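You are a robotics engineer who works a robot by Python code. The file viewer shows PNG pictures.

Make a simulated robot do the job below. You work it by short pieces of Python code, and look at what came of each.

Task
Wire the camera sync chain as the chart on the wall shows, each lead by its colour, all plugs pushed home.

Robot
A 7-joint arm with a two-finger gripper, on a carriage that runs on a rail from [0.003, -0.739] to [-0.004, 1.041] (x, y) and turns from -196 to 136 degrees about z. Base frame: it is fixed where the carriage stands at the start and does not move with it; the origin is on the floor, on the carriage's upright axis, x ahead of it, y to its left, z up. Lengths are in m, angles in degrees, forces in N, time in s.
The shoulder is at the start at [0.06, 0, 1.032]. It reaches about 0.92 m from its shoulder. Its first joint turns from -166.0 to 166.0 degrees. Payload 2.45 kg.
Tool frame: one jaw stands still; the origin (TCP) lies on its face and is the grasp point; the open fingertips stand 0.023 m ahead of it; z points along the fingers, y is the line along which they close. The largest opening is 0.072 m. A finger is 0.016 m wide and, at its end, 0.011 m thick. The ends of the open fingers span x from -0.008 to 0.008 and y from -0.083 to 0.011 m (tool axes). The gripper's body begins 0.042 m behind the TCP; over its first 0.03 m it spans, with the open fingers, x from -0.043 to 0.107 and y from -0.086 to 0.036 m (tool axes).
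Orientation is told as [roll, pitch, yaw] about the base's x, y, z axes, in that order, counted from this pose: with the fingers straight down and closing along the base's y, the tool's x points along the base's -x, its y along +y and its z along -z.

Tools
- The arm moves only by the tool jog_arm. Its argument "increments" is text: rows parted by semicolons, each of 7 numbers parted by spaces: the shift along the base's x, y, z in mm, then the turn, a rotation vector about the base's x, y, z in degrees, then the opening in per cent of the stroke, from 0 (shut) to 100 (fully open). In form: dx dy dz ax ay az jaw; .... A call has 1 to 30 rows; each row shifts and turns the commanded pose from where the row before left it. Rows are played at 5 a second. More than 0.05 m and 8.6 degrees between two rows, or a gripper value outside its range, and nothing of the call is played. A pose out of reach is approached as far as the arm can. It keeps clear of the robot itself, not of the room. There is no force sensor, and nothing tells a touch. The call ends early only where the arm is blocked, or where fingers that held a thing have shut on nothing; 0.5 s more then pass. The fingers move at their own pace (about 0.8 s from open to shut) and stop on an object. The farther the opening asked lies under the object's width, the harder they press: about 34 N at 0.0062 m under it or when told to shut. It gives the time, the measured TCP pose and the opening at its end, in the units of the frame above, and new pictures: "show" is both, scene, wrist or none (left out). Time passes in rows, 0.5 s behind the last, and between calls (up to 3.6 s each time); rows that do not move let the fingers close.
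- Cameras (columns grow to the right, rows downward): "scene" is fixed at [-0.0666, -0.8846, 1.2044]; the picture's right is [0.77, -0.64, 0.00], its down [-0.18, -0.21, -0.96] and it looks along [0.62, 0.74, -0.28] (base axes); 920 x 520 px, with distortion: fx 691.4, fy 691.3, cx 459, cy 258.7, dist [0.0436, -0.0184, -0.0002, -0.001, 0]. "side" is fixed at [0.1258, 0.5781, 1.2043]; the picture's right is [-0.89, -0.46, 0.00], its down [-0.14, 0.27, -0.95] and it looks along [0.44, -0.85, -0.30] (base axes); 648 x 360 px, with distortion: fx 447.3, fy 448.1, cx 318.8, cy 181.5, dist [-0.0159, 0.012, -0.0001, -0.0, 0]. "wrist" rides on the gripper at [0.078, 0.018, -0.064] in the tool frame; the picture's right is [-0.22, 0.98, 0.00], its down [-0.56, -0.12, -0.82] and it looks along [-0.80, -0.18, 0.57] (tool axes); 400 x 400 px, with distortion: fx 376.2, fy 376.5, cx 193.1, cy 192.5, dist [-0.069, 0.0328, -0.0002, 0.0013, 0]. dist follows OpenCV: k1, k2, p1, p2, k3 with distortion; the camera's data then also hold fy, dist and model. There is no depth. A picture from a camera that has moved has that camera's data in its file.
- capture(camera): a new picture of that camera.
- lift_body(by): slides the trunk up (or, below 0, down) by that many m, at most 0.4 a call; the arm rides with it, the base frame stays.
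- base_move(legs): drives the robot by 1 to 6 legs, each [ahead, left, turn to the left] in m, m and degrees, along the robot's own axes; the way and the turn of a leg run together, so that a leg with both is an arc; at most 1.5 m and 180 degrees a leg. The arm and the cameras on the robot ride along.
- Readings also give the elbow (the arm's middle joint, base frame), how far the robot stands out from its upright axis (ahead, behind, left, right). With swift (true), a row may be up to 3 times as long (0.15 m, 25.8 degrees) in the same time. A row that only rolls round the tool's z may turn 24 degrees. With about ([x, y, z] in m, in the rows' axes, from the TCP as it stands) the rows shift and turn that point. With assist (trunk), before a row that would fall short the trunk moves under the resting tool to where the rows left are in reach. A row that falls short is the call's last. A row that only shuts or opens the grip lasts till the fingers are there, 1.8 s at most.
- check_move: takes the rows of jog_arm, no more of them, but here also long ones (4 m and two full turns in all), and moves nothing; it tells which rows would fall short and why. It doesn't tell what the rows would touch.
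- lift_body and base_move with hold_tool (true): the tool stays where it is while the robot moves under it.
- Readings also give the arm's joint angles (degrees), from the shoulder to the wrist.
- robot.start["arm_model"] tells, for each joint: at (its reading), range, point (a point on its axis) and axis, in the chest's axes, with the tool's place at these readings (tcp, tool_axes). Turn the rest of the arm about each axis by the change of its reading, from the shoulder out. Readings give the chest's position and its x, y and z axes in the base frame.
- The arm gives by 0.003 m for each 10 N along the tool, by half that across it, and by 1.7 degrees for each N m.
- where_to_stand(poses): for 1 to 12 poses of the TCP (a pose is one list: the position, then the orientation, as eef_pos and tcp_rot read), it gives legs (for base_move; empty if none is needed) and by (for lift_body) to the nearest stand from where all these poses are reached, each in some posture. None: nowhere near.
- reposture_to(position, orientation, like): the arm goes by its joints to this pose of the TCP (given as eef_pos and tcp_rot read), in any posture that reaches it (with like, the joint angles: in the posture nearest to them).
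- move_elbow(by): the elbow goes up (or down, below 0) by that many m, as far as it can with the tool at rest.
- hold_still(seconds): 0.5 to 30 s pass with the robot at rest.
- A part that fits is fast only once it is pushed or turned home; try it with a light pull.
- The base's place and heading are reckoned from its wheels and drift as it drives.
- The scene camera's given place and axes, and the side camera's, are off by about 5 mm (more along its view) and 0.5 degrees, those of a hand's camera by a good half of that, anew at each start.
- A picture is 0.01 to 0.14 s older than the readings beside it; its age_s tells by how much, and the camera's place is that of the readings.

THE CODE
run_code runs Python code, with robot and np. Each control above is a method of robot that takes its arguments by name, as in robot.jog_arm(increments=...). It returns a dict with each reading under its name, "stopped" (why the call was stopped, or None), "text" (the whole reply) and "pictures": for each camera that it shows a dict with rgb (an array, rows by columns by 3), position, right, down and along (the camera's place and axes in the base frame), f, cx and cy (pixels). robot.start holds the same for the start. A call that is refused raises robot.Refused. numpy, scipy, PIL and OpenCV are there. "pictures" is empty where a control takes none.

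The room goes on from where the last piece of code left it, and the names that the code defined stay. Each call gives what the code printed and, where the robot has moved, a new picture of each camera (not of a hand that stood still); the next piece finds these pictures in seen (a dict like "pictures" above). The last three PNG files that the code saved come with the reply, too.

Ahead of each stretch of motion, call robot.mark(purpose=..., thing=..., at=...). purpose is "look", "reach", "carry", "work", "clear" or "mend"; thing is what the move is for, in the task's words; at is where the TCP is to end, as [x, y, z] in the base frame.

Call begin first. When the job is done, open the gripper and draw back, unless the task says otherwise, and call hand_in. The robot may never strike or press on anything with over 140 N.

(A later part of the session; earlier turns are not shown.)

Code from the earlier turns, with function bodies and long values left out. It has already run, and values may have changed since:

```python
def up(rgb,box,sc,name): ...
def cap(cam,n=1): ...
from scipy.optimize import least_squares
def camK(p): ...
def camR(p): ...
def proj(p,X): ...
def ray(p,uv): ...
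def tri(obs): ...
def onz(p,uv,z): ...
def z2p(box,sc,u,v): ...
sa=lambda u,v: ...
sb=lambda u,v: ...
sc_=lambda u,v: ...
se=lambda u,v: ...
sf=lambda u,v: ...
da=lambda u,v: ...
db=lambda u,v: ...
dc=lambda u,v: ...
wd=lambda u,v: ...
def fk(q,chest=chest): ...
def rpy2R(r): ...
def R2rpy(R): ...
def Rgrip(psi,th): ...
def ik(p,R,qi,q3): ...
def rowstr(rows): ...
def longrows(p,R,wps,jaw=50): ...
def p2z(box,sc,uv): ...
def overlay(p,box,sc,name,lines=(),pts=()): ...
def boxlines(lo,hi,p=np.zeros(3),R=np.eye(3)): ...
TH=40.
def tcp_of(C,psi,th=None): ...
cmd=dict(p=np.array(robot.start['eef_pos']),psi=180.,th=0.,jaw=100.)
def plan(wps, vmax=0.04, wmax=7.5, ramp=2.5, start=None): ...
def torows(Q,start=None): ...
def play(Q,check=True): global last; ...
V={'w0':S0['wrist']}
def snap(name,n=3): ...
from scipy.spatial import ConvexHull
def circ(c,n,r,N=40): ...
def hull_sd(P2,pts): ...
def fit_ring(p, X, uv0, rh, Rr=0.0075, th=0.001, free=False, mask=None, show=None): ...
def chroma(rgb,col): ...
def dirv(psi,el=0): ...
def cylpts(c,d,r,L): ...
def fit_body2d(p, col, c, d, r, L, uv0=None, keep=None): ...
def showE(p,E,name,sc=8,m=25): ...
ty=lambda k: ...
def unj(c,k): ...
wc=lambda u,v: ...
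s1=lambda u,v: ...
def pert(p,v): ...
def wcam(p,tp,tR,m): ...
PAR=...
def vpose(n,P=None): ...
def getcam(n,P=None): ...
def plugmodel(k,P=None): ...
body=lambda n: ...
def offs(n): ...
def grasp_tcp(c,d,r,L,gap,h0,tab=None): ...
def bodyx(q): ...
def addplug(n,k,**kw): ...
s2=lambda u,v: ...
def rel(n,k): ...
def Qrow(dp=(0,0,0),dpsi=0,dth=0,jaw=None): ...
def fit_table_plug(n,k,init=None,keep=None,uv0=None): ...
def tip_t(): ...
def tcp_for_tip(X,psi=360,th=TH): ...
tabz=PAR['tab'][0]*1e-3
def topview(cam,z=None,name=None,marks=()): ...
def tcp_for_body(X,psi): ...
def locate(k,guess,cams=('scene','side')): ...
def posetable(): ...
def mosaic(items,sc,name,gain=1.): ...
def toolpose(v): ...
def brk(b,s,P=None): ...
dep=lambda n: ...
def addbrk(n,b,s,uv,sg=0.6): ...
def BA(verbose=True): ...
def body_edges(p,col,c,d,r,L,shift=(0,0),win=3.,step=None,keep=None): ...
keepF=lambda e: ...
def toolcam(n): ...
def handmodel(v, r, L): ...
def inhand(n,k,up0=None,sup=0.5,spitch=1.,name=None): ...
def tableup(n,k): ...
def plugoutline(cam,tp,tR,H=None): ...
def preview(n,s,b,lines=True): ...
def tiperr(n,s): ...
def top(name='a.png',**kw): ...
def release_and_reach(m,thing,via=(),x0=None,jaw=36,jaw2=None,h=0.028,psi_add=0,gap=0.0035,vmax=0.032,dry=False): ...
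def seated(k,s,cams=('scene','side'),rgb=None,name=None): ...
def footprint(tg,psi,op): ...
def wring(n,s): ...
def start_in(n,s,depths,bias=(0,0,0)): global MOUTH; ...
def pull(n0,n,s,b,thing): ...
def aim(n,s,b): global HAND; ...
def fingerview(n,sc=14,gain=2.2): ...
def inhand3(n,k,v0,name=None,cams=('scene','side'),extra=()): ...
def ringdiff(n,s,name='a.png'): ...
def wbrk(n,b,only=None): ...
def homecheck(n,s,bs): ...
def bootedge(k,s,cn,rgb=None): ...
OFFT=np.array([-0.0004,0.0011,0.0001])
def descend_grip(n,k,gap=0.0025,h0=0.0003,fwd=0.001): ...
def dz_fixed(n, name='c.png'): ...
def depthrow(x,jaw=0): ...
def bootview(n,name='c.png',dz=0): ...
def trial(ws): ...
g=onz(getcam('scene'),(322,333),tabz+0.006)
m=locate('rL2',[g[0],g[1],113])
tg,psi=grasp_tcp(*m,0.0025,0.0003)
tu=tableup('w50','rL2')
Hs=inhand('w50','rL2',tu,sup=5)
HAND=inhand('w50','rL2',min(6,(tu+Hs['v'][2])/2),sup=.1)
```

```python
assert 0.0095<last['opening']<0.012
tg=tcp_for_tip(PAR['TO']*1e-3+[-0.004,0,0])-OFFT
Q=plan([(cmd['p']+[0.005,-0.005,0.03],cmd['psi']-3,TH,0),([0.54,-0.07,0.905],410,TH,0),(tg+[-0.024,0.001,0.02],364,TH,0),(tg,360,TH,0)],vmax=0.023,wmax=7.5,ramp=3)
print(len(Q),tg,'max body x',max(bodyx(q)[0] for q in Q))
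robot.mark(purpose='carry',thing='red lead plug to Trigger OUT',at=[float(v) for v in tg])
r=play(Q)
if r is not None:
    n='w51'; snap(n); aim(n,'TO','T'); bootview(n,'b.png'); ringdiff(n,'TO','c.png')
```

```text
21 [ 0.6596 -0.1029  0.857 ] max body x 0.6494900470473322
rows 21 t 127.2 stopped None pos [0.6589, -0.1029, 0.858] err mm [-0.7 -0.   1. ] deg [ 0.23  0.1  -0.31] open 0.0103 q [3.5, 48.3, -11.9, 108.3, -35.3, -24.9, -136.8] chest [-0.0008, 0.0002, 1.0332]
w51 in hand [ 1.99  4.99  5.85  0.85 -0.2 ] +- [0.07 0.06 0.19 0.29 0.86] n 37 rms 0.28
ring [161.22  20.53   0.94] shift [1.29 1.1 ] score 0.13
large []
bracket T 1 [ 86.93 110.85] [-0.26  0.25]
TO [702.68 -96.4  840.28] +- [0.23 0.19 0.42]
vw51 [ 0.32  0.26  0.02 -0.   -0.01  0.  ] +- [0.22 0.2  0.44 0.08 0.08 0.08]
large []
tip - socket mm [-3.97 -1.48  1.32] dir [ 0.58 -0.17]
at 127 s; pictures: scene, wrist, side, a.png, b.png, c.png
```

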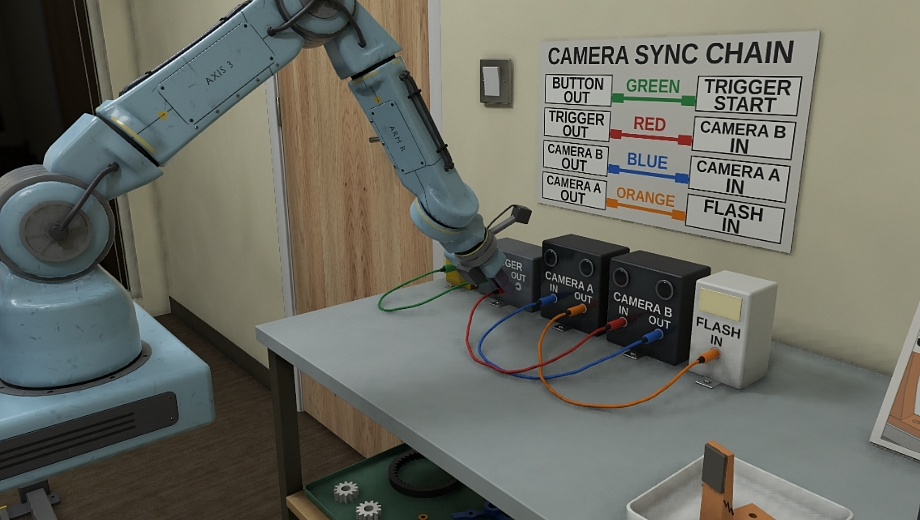

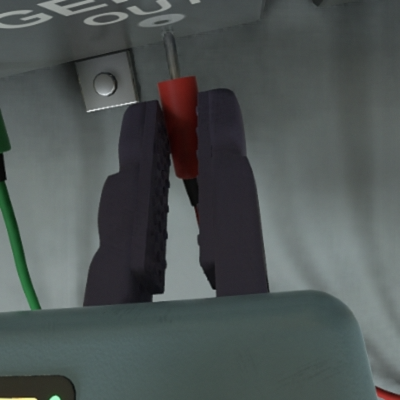

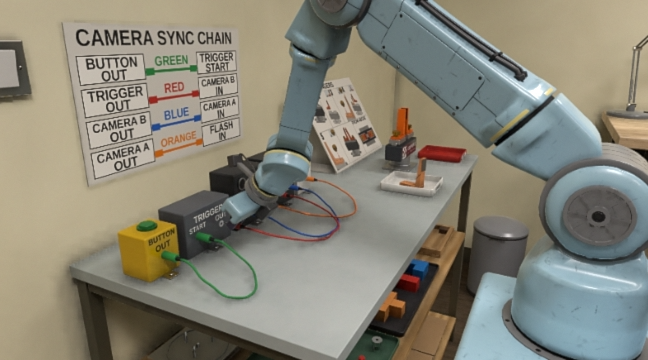

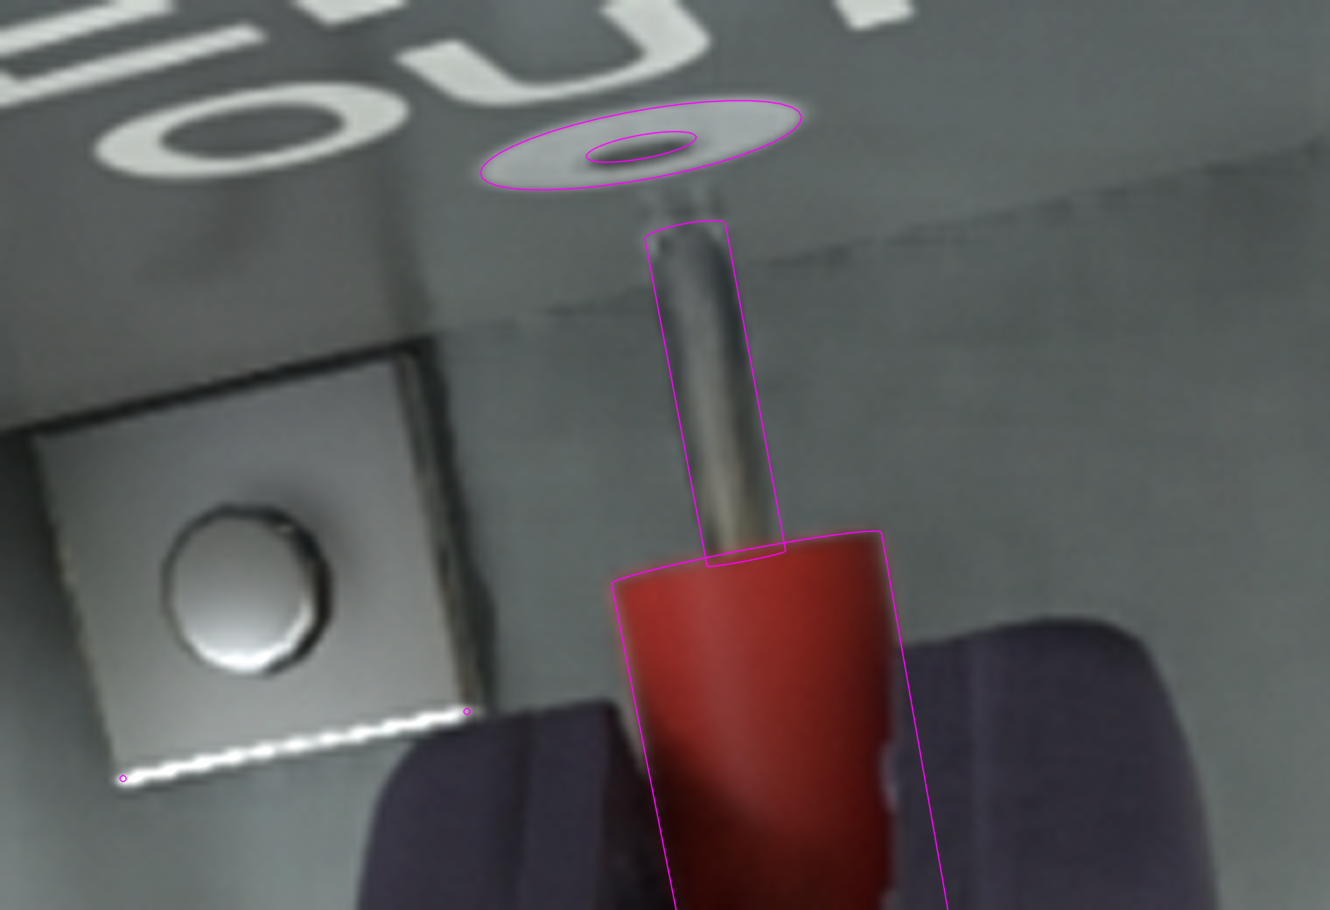

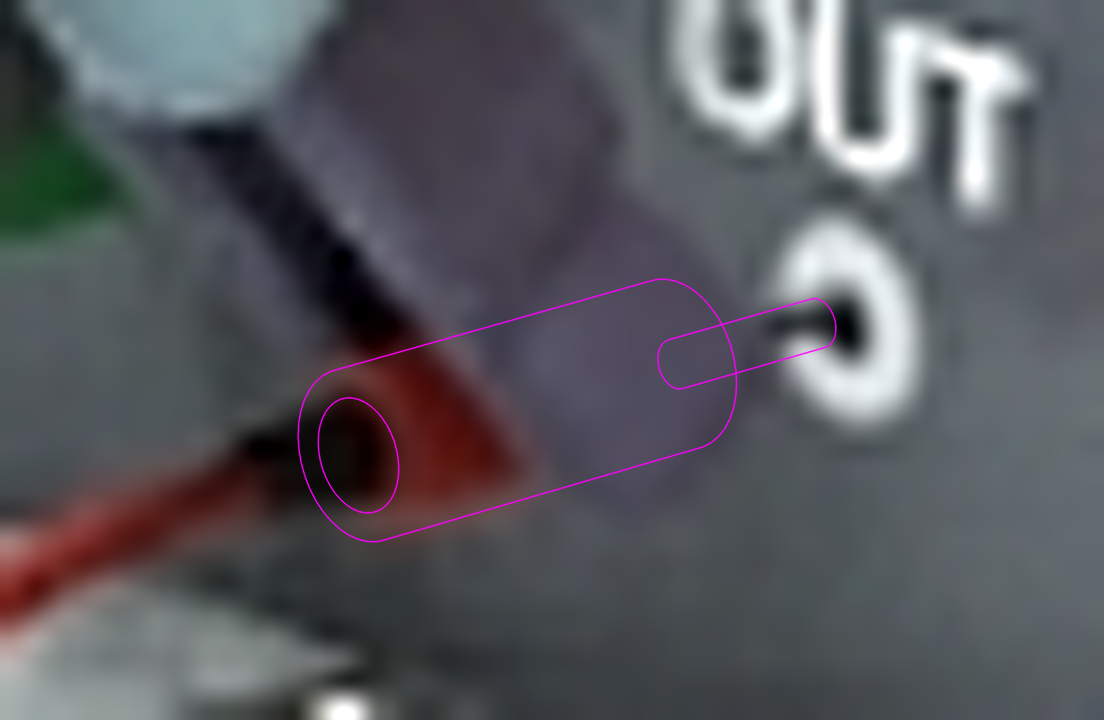

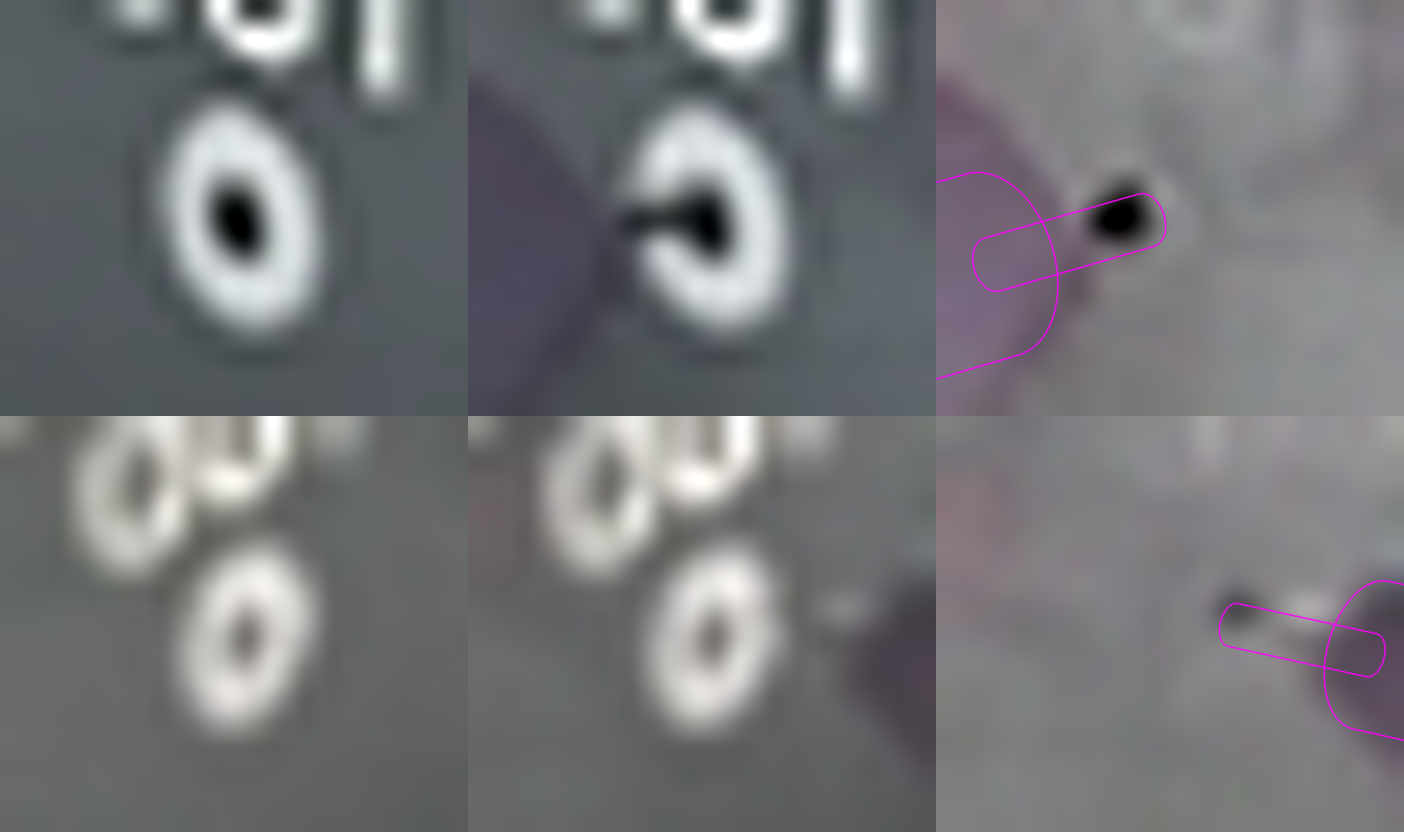

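```python
robot.mark(purpose='work',thing='red plug into Trigger OUT',at=[float(v) for v in tcp_for_tip(PAR['TO']*1e-3+[0.014,0,0])])
start_in('w51','TO',[-3,-1.5,0.3,2.3,4.5],(0,0,0.6)); n='w52'; snap(n); print(offs(n)); homecheck(n,'TO','T')
H2=inhand(n,'rL2',HAND['v'][2],sup=.2)
mosaic([(V['w51']['rgb'],(120,0,240,135)),(V[n]['rgb'],(120,0,240,135))],6,'a.png',1.6); bootview(n,'b.png')
```

```text
err [-3.97 -1.48  1.92] 0.38
rows 5 t 128.6 stopped None pos [0.6661, -0.1014, 0.8571] err mm [-2.  -0.2  2.1] deg [ 0.31 -0.1  -0.01] open 0.0103 q [3.4, 49.0, -11.6, 106.8, -35.8, -24.1, -136.4] chest [-0.0, -0.0003, 1.0328]
(array([-0.0022, -0.0002,  0.0015]), array([ 0.1736, -0.1195, -0.018 ]))
bracket T 1 [ 92.95 126.87] [0.3  1.06]
vw52 [ 0.33  0.02  0.    0.   -0.01 -0.01] +- [0.27 0.31 0.47 0.08 0.08 0.08]
large []
w52 depth [ 3.03  0.28 -0.6 ]
w52 in hand [ 1.97  4.97  5.94  0.7  -0.31] +- [0.07 0.06 0.21 0.28 0.89] n 37 rms 0.29
at 129 s; pictures: scene, wrist, side, a.png, b.png
```

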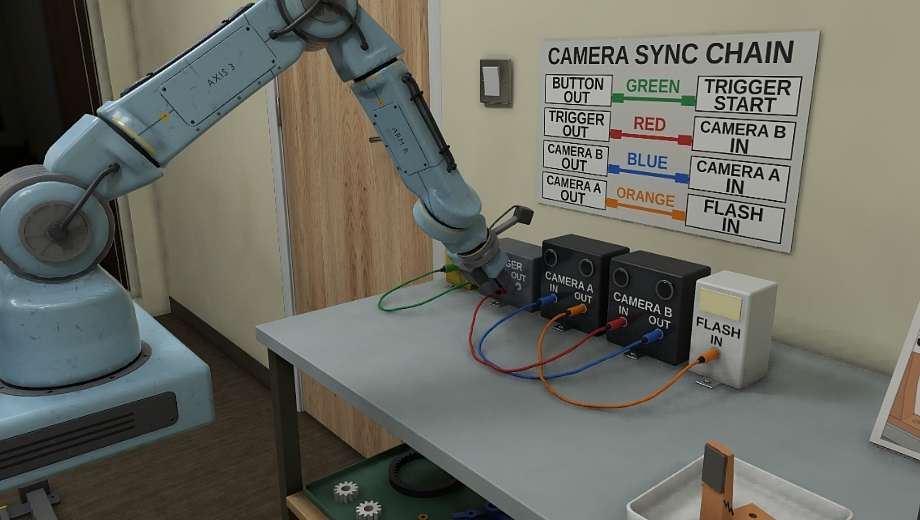

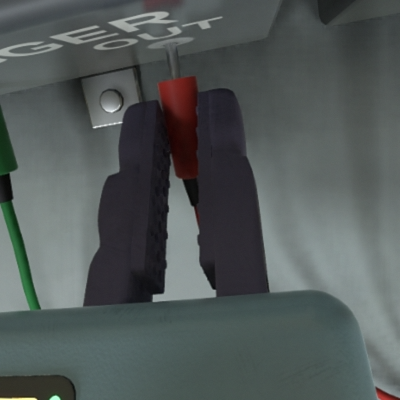

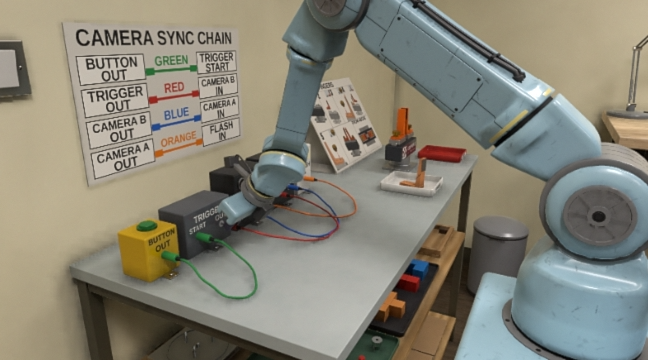

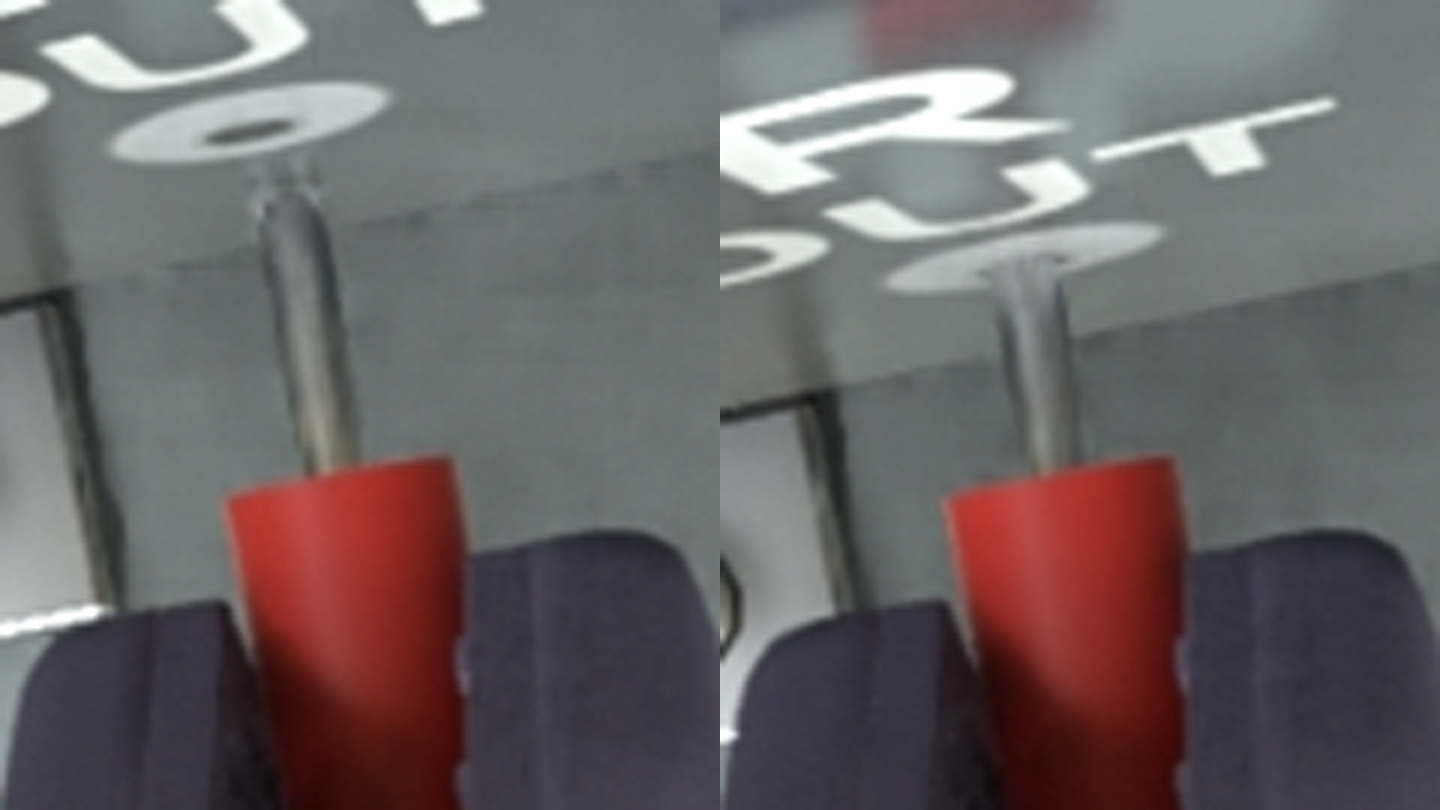

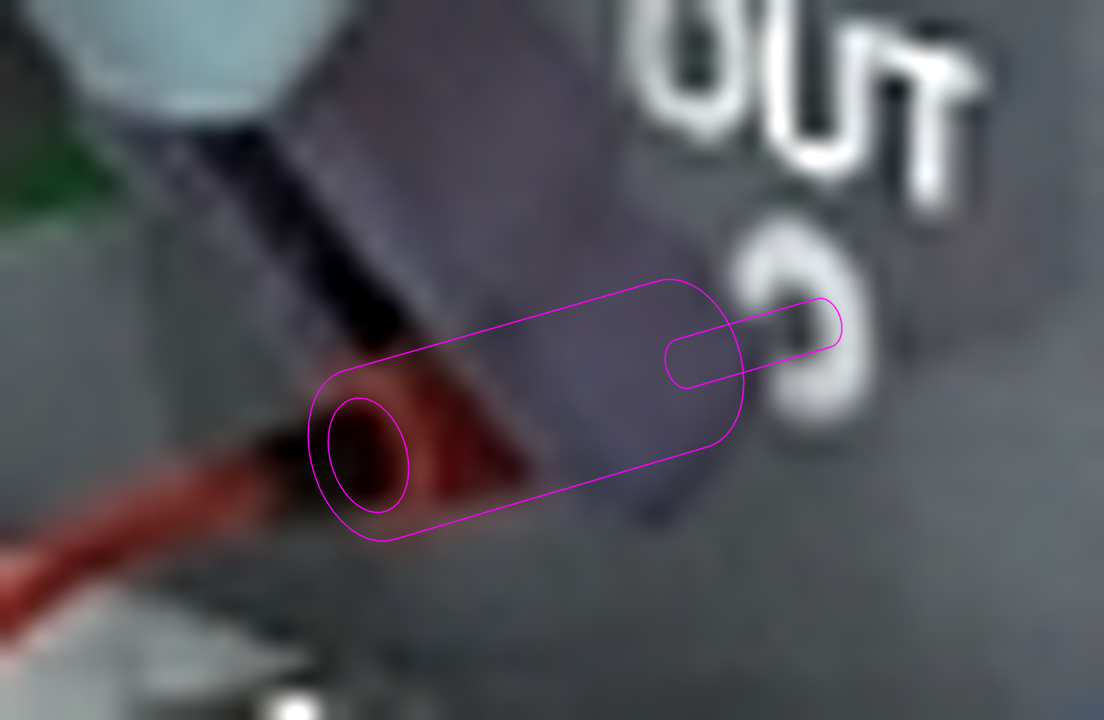

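```python
play([depthrow(x) for x in(7,11,15,18,20,20)],False); n='w53'; snap(n); print(offs(n)); homecheck(n,'TO','T')
mosaic([(V['w52']['rgb'],(130,45,230,135)),(V[n]['rgb'],(130,45,230,135))],7,'a.png',1.6)
```

```text
rows 6 t 129.8 stopped None pos [0.6771, -0.101, 0.8566] err mm [-6.5  0.1  2. ] deg [0.23 0.4  0.12] open 0.0103 q [4.7, 49.6, -9.6, 104.1, -39.3, -21.0, -135.1] chest [-0.002, -0.0003, 1.0334]
(array([-0.0068,  0.0001,  0.0019]), array([0.1296, 0.4124, 0.1065]))
bracket T 1 [ 98.69 150.54] [0.08 1.1 ]
vw53 [ 0.33 -0.03 -0.05 -0.   -0.01 -0.01] +- [0.28 0.31 0.47 0.08 0.08 0.08]
large []
w53 depth [13.82  0.64 -1.12]
at 130 s; pictures: scene, wrist, side, a.png
```

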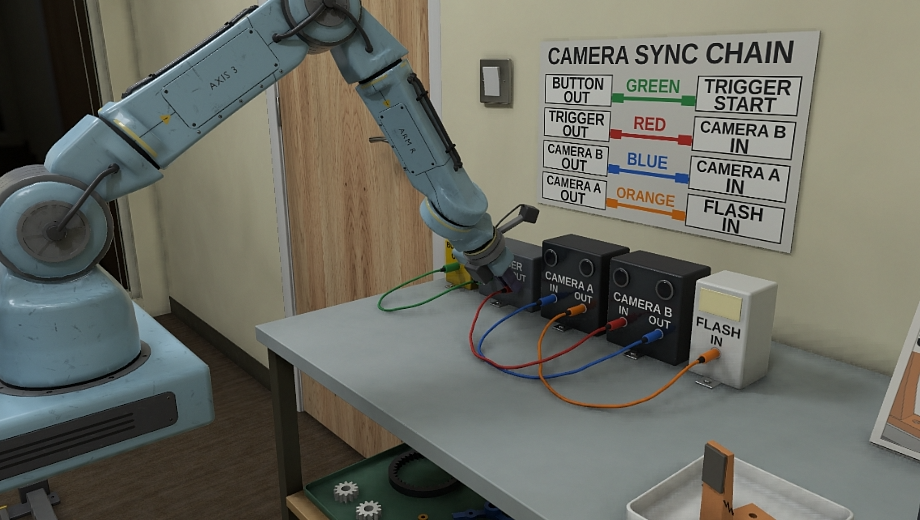

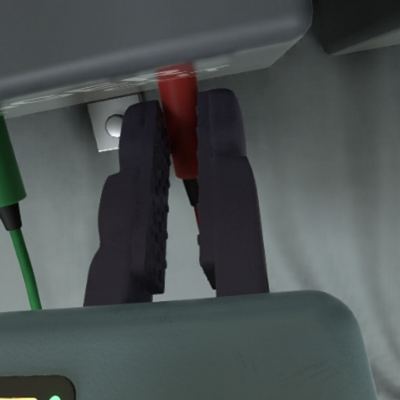

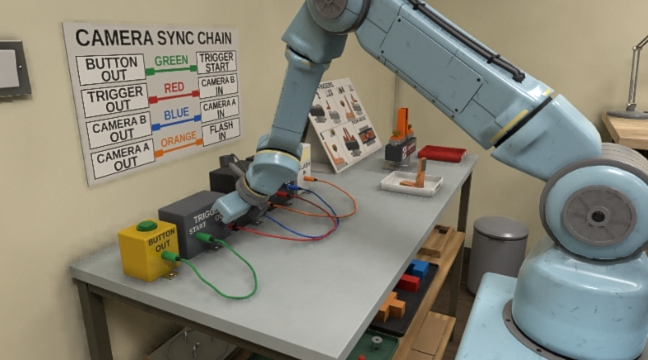

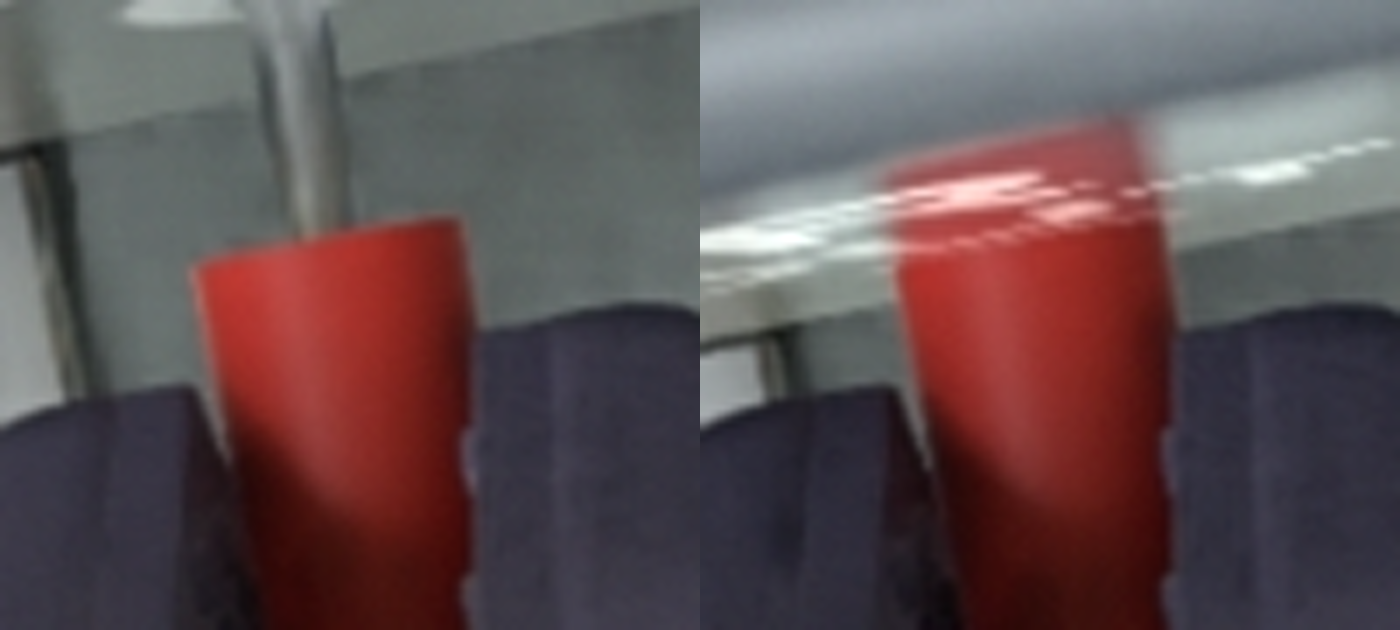

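```python
pull('w53','w54','TO','T','the red plug in Trigger OUT')
```

```text
rows 2 t 130.3 stopped None pos [0.6769, -0.1011, 0.8563] err mm [0.5 0.1 1.3] deg [ 0.15 -0.2  -0.04] open 0.0103 q [4.1, 49.6, -10.5, 104.6, -37.9, -22.4, -135.4] chest [0.0003, 0.0004, 1.0334]
(array([ 0.0013, -0.0003,  0.0015]), array([ 0.1708, -0.1731,  0.0525]))
bracket T 1 [ 98.6  151.23] [-0.08 -1.71]
vw54 [-0.52  0.07  0.08  0.    0.01  0.01] +- [0.28 0.31 0.47 0.08 0.08 0.08]
large []
w54 depth [13.99  0.33 -0.57]
at 130 s; pictures: scene, wrist, side, a.png
```

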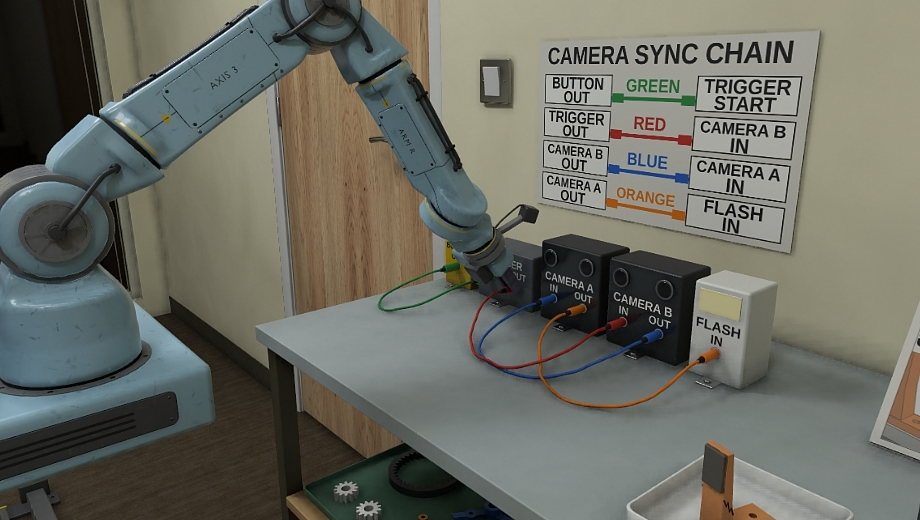

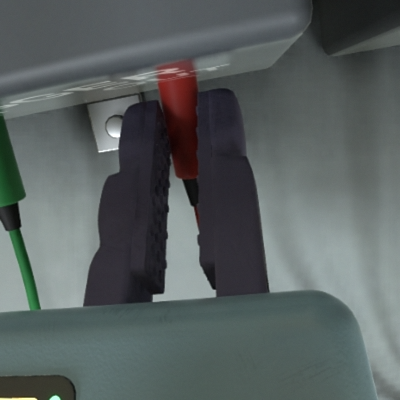

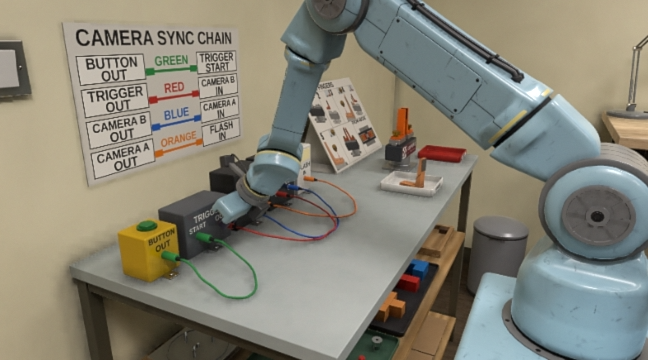

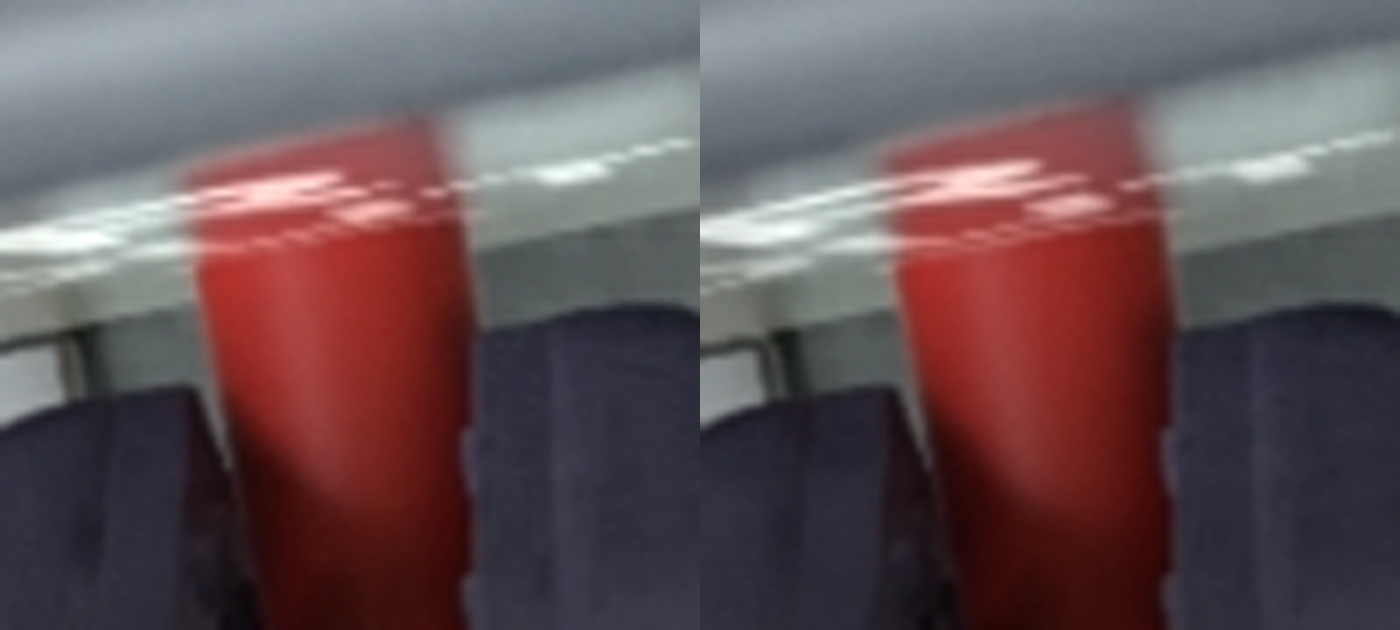

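```python
ks=[k for k in V if 'tp' in V[k] and abs(V[k]['tp'][1]-0.056)<0.01 and V[k]['tp'][0]>0.63]
for k in ks: print(k,np.round(V[k]['tp'],4),np.round(V[k]['cmd']['p'],4),round(V[k]['cmd']['psi'],2),V[k]['open'],np.round(vpose(k)[0],4), np.round(offs(k)[1],2))
k2=[k for k in V if 'tp' in V[k] and abs(V[k]['tp'][1]+0.033)<0.01 and V[k]['tp'][0]>0.63]
for k in k2: print(k,np.round(V[k]['tp'],4),np.round(V[k]['cmd']['p'],4),round(V[k]['cmd']['psi'],2),V[k]['open'],np.round(vpose(k)[0],4))
mosaic([(V[k]['rgb'],(120,30,240,135)) for k in ks[-3:]],5,'a.png',1.3)
mosaic([(V[k]['rgb'],(120,30,240,135)) for k in k2[-3:]],5,'b.png',1.3)
print(PAR['BO'],PAR['TS'],PAR['line'])
```

```text
w8 [0.642  0.0563 0.8558] [0.6413 0.0554 0.8562] 360.0 0.0137 [0.6417 0.0571 0.8561] [0.13 0.06 0.12]
w9 [0.6518 0.0558 0.8563] [0.6516 0.0553 0.8565] 359.32 0.0137 [0.6518 0.0563 0.8561] [0.32 0.06 0.18]
w10 [0.675  0.0569 0.856 ] [0.6791 0.0554 0.8558] 359.32 0.0137 [0.6747 0.057  0.8554] [0.24 0.44 0.31]
w11 [0.6749 0.057  0.8558] [0.6741 0.0553 0.8565] 359.32 0.0137 [0.6759 0.0573 0.8556] [0.09 0.18 0.22]
w4 [ 0.6407 -0.0331  0.8983] [ 0.6406 -0.0352  0.8978] 360.0 0.0136 [ 0.6413 -0.0332  0.8975]
w4b [ 0.6407 -0.0331  0.8983] [ 0.6406 -0.0352  0.8978] 360.0 0.0136 [ 0.6412 -0.0333  0.8977]
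w14 [ 0.642  -0.032   0.8587] [ 0.6425 -0.0323  0.858 ] 360.0 0.0137 [ 0.6422 -0.0308  0.8592]
w15 [ 0.6536 -0.0334  0.8578] [ 0.6544 -0.0344  0.8574] 361.66 0.0137 [ 0.6532 -0.0333  0.8577]
w16 [ 0.6779 -0.0326  0.8575] [ 0.6813 -0.034   0.8572] 361.66 0.0137 [ 0.678  -0.0331  0.8577]
w17 [ 0.6778 -0.0326  0.8574] [ 0.6764 -0.034   0.8578] 361.66 0.0137 [ 0.6772 -0.0326  0.8579]
[702.0929  63.6075 840.2611] [702.4153 -26.3936 840.2762] [703.0204  -3.4756 840.2588]
at 130 s; pictures: a.png, b.png
```

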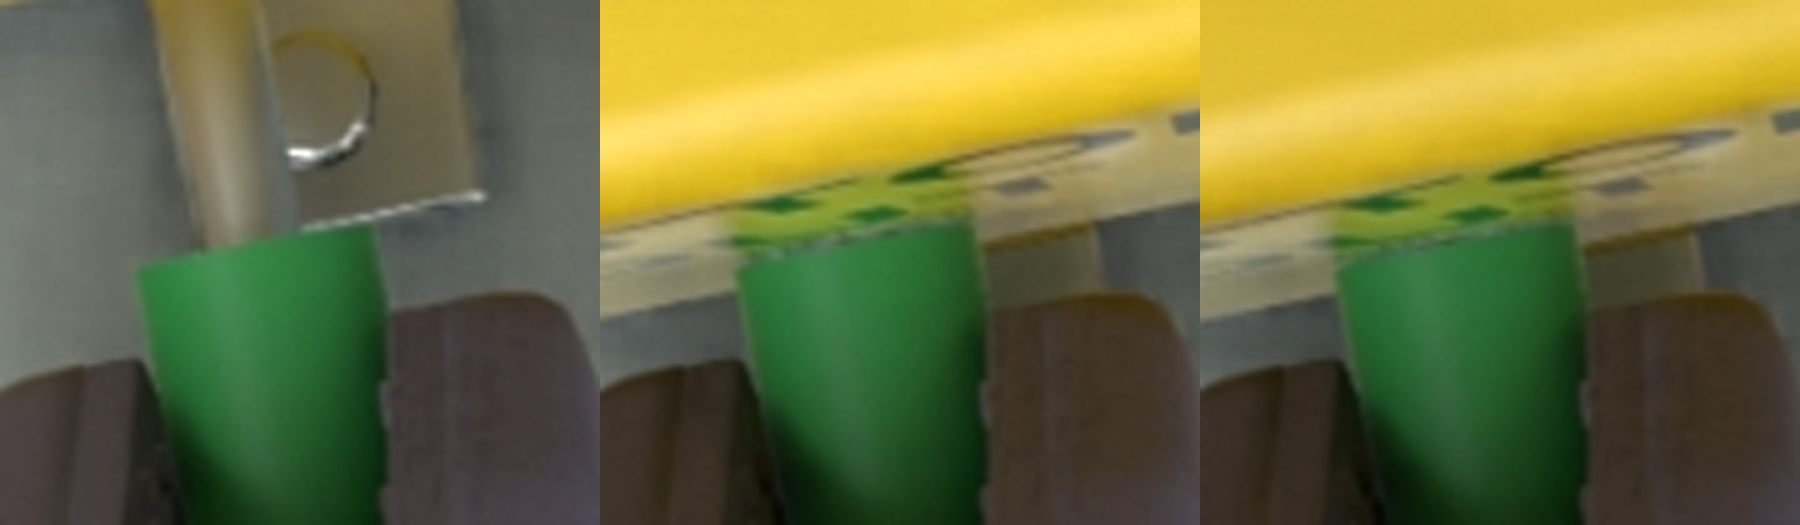

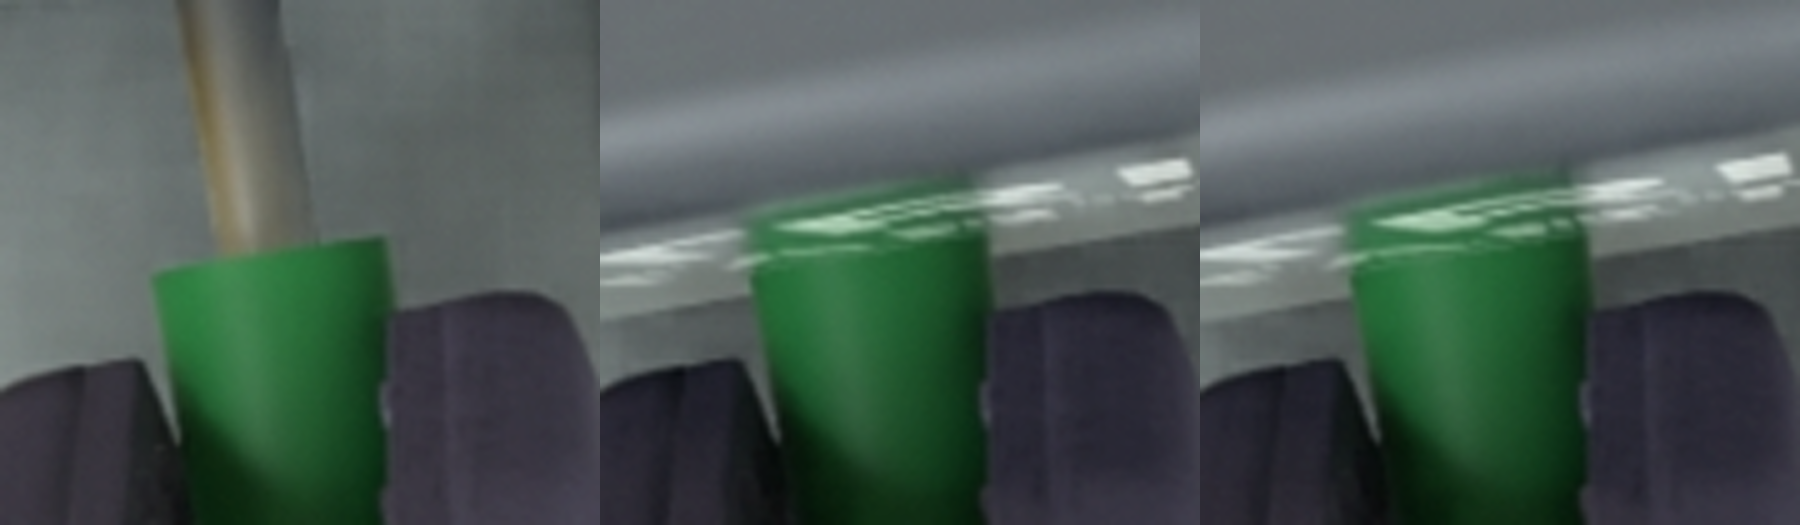

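```python
jaw=34
st=dict(p=cmd['p'],psi=cmd['psi'],th=TH,jaw=jaw)
back=cmd['p']+[-0.017,-0.002,0.032]; tgB=np.array([0.6745,0.0520,0.8558])
Q=plan([(cmd['p']+[-0.003,-0.0025,0.006],cmd['psi'],TH,jaw),(back,cmd['psi'],TH,jaw),([0.654,-0.025,0.903],359.6,TH,jaw),(tgB+[-0.013,-0.001,0.032],359.5,TH,jaw),(tgB+[-0.004,0,0.012],359.5,TH,jaw),(tgB,359.5,TH,jaw)],vmax=0.018,wmax=8,ramp=3,start=st)
print(np.round(Q[:,:3],4))
c=robot.check_move(increments=rowstr(torows(Q)))['text']; print(c)
if 'every row' in c:
    robot.mark(purpose='clear',thing='the seated red plug',at=[float(v) for v in back])
    play([Qrow(jaw=jaw)],False)
    robot.mark(purpose='reach',thing='green plug in Button OUT, to press it fully home',at=[float(v) for v in tgB])
    play(Q,False); n='w55'; snap(n); print(offs(n))
    for s_,uv in wbrk(n,'Bu').items(): addbrk(n,'Bu',s_,uv)
    overlay(dict(V[n],rgb=np.clip(V[n]['rgb']*1.3,0,255).astype(np.uint8)),(80,20,280,240),5,'a.png',[])
```

```text
[[ 0.6753 -0.1027  0.8573]
 [ 0.6712 -0.1036  0.8651]
 [ 0.6639 -0.1035  0.8781]
 [ 0.6577 -0.0975  0.8917]
 [ 0.656  -0.0804  0.8967]
 [ 0.655  -0.0628  0.8998]
 [ 0.6543 -0.0451  0.9019]
 [ 0.654  -0.0272  0.903 ]
 [ 0.6544 -0.0094  0.9023]
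 [ 0.6553  0.0084  0.9004]
 [ 0.6568  0.026   0.8975]
 [ 0.659   0.0432  0.893 ]
 [ 0.6648  0.0516  0.8808]
 [ 0.6708  0.052   0.8671]
 [ 0.6737  0.052   0.8587]
 [ 0.6745  0.052   0.8558]]
every row is in reach
rows 1 t 130.9 stopped None pos [0.6755, -0.1023, 0.8556] err mm [-0.9 -1.1  0.6] deg [-0.23  0.2   0.04] open 0.0244 q [3.6, 49.7, -11.0, 104.7, -37.5, -22.3, -135.7] chest [0.0001, 0.0003, 1.0334]
rows 16 t 134.4 stopped None pos [0.6723, 0.0521, 0.8569] err mm [-2.2  0.1  1.1] deg [-0.15  0.1  -0.03] open 0.0244 q [-20.7, 50.1, -20.3, 106.9, -19.6, -18.9, -135.9] chest [0.0, 0.0004, 1.0332]
(array([-0.0023,  0.0005,  0.0008]), array([-0.2039,  0.142 , -0.0847]))
at 134 s; pictures: scene, wrist, side, a.png
```

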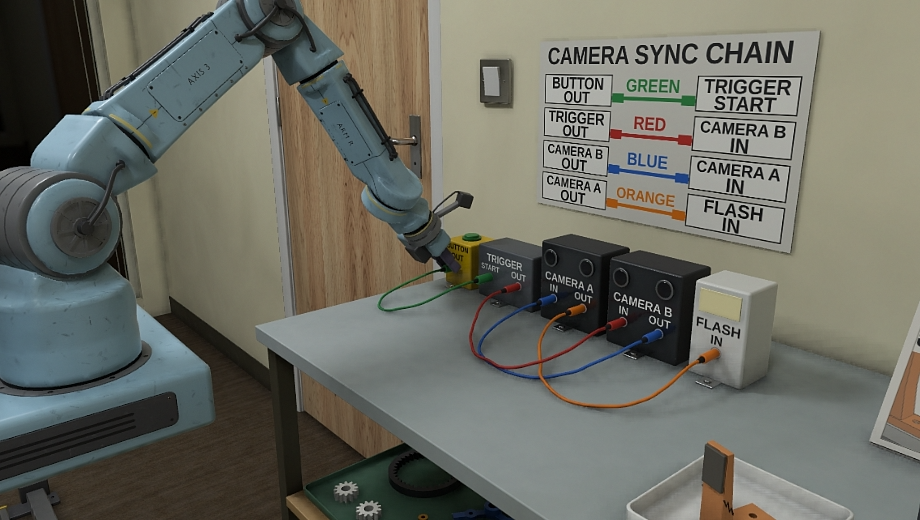

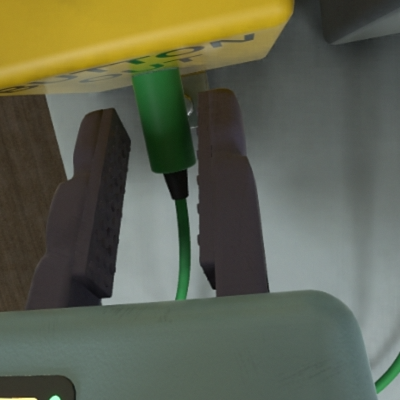

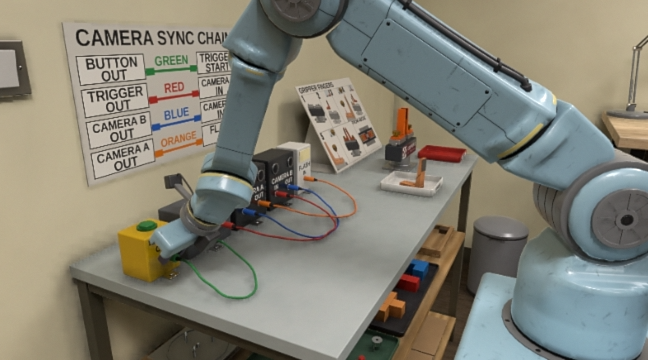

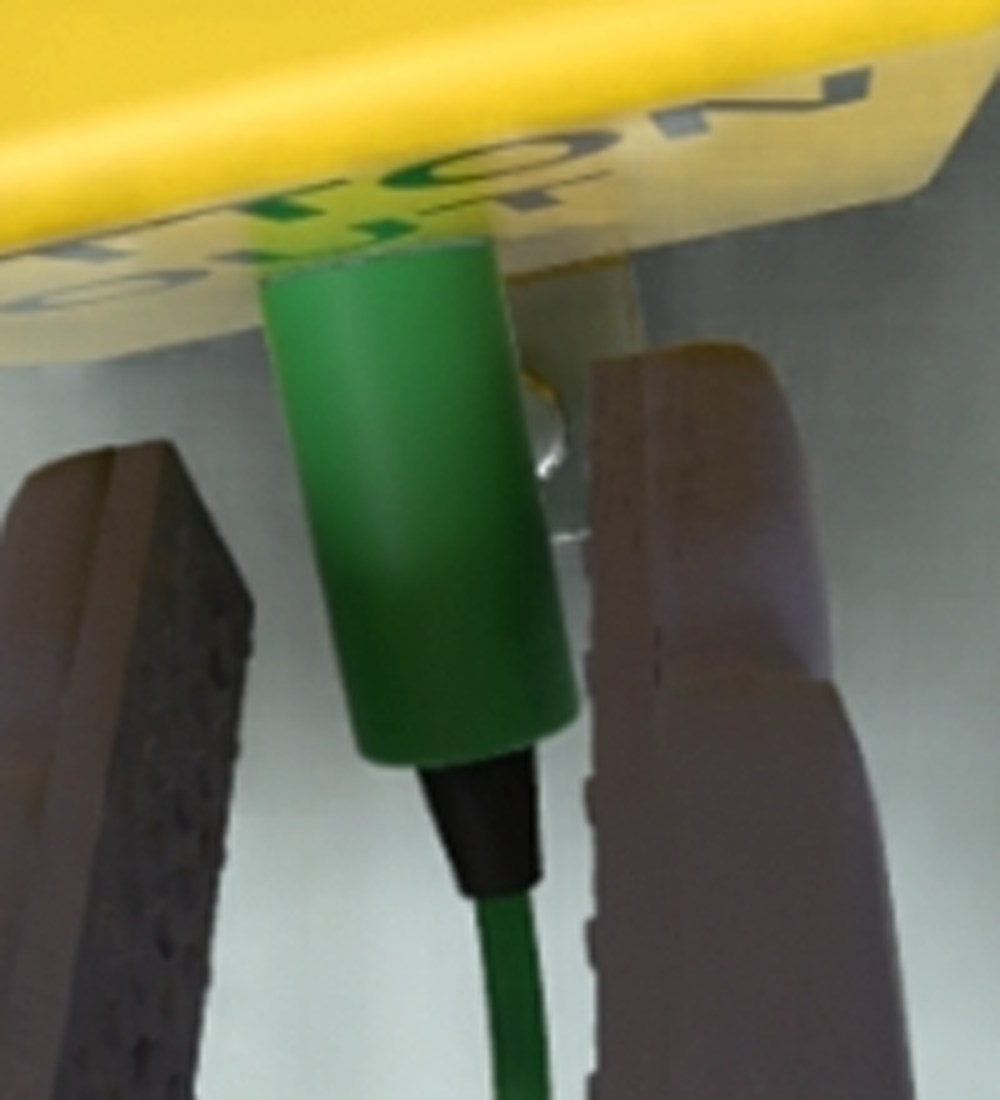

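```python
gk=[k for k in PAR if k.startswith('g')]; print(gk)
H11=inhand('w11',gk[-1],6.5,sup=5); H55=inhand('w55',gk[-1],6,sup=5,name='a.png')
print(H55['v']-H11['v'])
```

```text
['gL', 'gR', 'gL2', 'gR2']
w11 in hand [2.   6.76 5.51 0.84 0.33] +- [0.14 0.2  0.71 0.47 1.05] n 19 rms 0.30
Traceback (most recent call last):
  File "code83", line 2, in <module>
    H11=inhand('w11',gk[-1],6.5,sup=5); H55=inhand('w55',gk[-1],6,sup=5,name='a.png')
                                            ~~~~~~^^^^^^^^^^^^^^^^^^^^^^^^^^^^^^^^^^^
  File "code26", line 36, in inhand
    print(n,'in hand',np.round(s.x,2),'+-',np.round(np.sqrt(np.diag(np.linalg.inv(s.jac.T@s.jac))),2),'n',len(E),'rms %.2f'%(np.sqrt(np.mean(s.fun[:len(E)]**2))*.5))
                                                                    ~~~~~~~~~~~~~^^^^^^^^^^^^^^^
numpy.linalg.LinAlgError: Singular matrix
at 134 s; pictures: none, as the robot has not moved
```

```python
def inhand0(n,k,v0):
    _,_,r,L=plugmodel(k); p=toolcam(n); v=np.array(v0,float)
    for it in range(2):
        E=fit_body2d(p,k[0],*handmodel(v,r,L))
        s=least_squares(lambda v:np.r_[(hull_sd(proj(p,cylpts(*handmodel(v,r,L))),E)-PAR['fat'][2])/.5,(v[2]-v0[2])/.5,v[4]/1,v[3]/.7],v,loss='soft_l1'); v=s.x
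    print(n,np.round(v,2),len(E),np.sqrt(np.mean(s.fun[:len(E)]**2))*.5)
    c,d,_,_=handmodel(v,r,L); hl=lambda P:(lambda h:P[np.r_[h,h[0]]])(ConvexHull(proj(p,P)).vertices)
    overlay(dict(p,rgb=np.clip(p['rgb']*1.4,0,255).astype(np.uint8)),(110,40,240,200),6,'a.png',[hl(cylpts(c,d,r,L))])
    return v
v55=inhand0('w55','gR2',[4.6,11.4,4.5,0.5,0]); print(v55-H11['v'])
```

```text
w55 [ 4.69 11.55  4.22  0.88  0.22] 60 0.26188765412505444
[ 2.6926  4.7883 -1.2916  0.0371 -0.1124]
at 134 s; pictures: a.png
```

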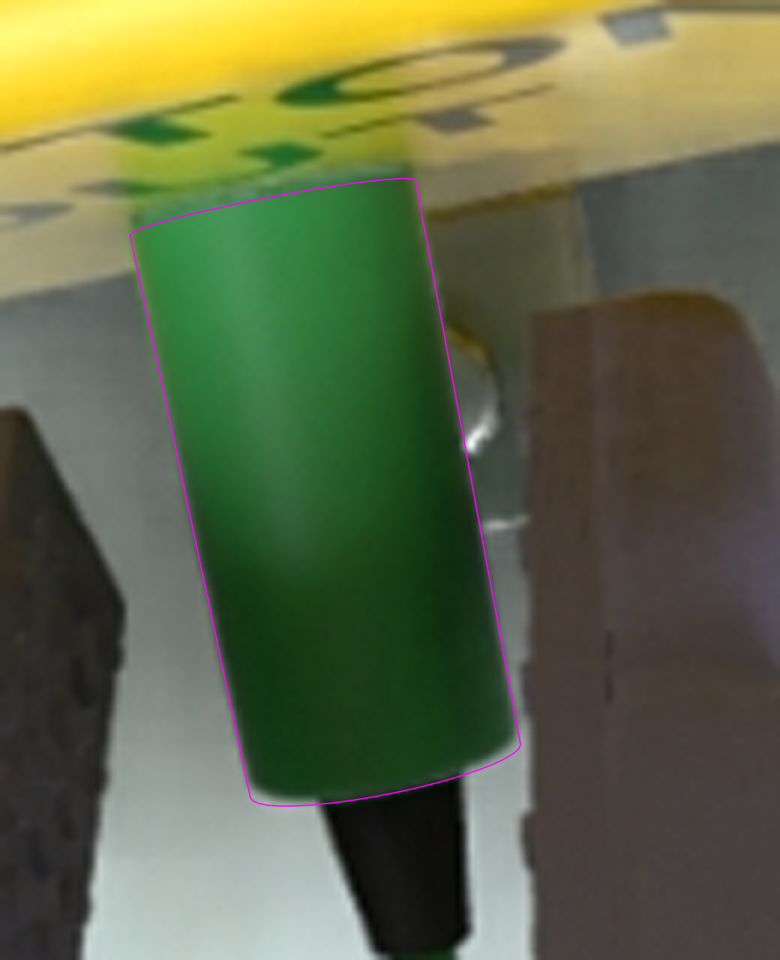

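```python
p1=cmd['p']+[0.002,0.0042,-0.0016]
robot.mark(purpose='reach',thing='green plug in Button OUT',at=[float(v) for v in p1])
play([np.r_[cmd['p']+[0.0013,0.0027,-0.001],cmd['psi'],TH,28],np.r_[p1,cmd['psi'],TH,24],np.r_[p1,cmd['psi'],TH,0]],False); snap('w56'); print(offs('w56'))
assert 0.0125<last['opening']<0.015
x0=V['w56']['tp'][0]; pg=cmd['p'].copy()
rowx=lambda o:np.r_[x0+o*1e-3,pg[1],pg[2]-0.08e-3*max(0,o-2),cmd['psi'],TH,0]
robot.mark(purpose='work',thing='press the green plug home in Button OUT',at=[float(v) for v in rowx(7)[:3]])
play([rowx(o) for o in(4.5,7,7)],False); snap('w57'); print(offs('w57'))
mosaic([(V[k]['rgb'],(130,45,230,135)) for k in('w56','w57')],7,'a.png',1.3)
```

```text
rows 3 t 135.6 stopped None pos [0.6751, 0.057, 0.8554] err mm [-1.4  0.8  1.2] deg [-0.08  0.   -0.06] open 0.0136 q [-21.1, 50.6, -20.3, 106.2, -19.4, -18.6, -135.7] chest [0.0002, 0.0005, 1.0332]
(array([-0.0008,  0.0016,  0.0017]), array([-0.2858,  0.0795, -0.0165]))
rows 3 t 136.3 stopped None pos [0.6756, 0.057, 0.8556] err mm [-6.5  0.8  1.8] deg [-0.15  0.2   0.07] open 0.0136 q [-20.6, 50.7, -19.8, 105.7, -20.2, -17.9, -135.7] chest [-0.0004, -0.0007, 1.0333]
(array([-0.0065,  0.0015,  0.0015]), array([-0.2362,  0.226 ,  0.1502]))
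at 136 s; pictures: scene, wrist, side, a.png
```

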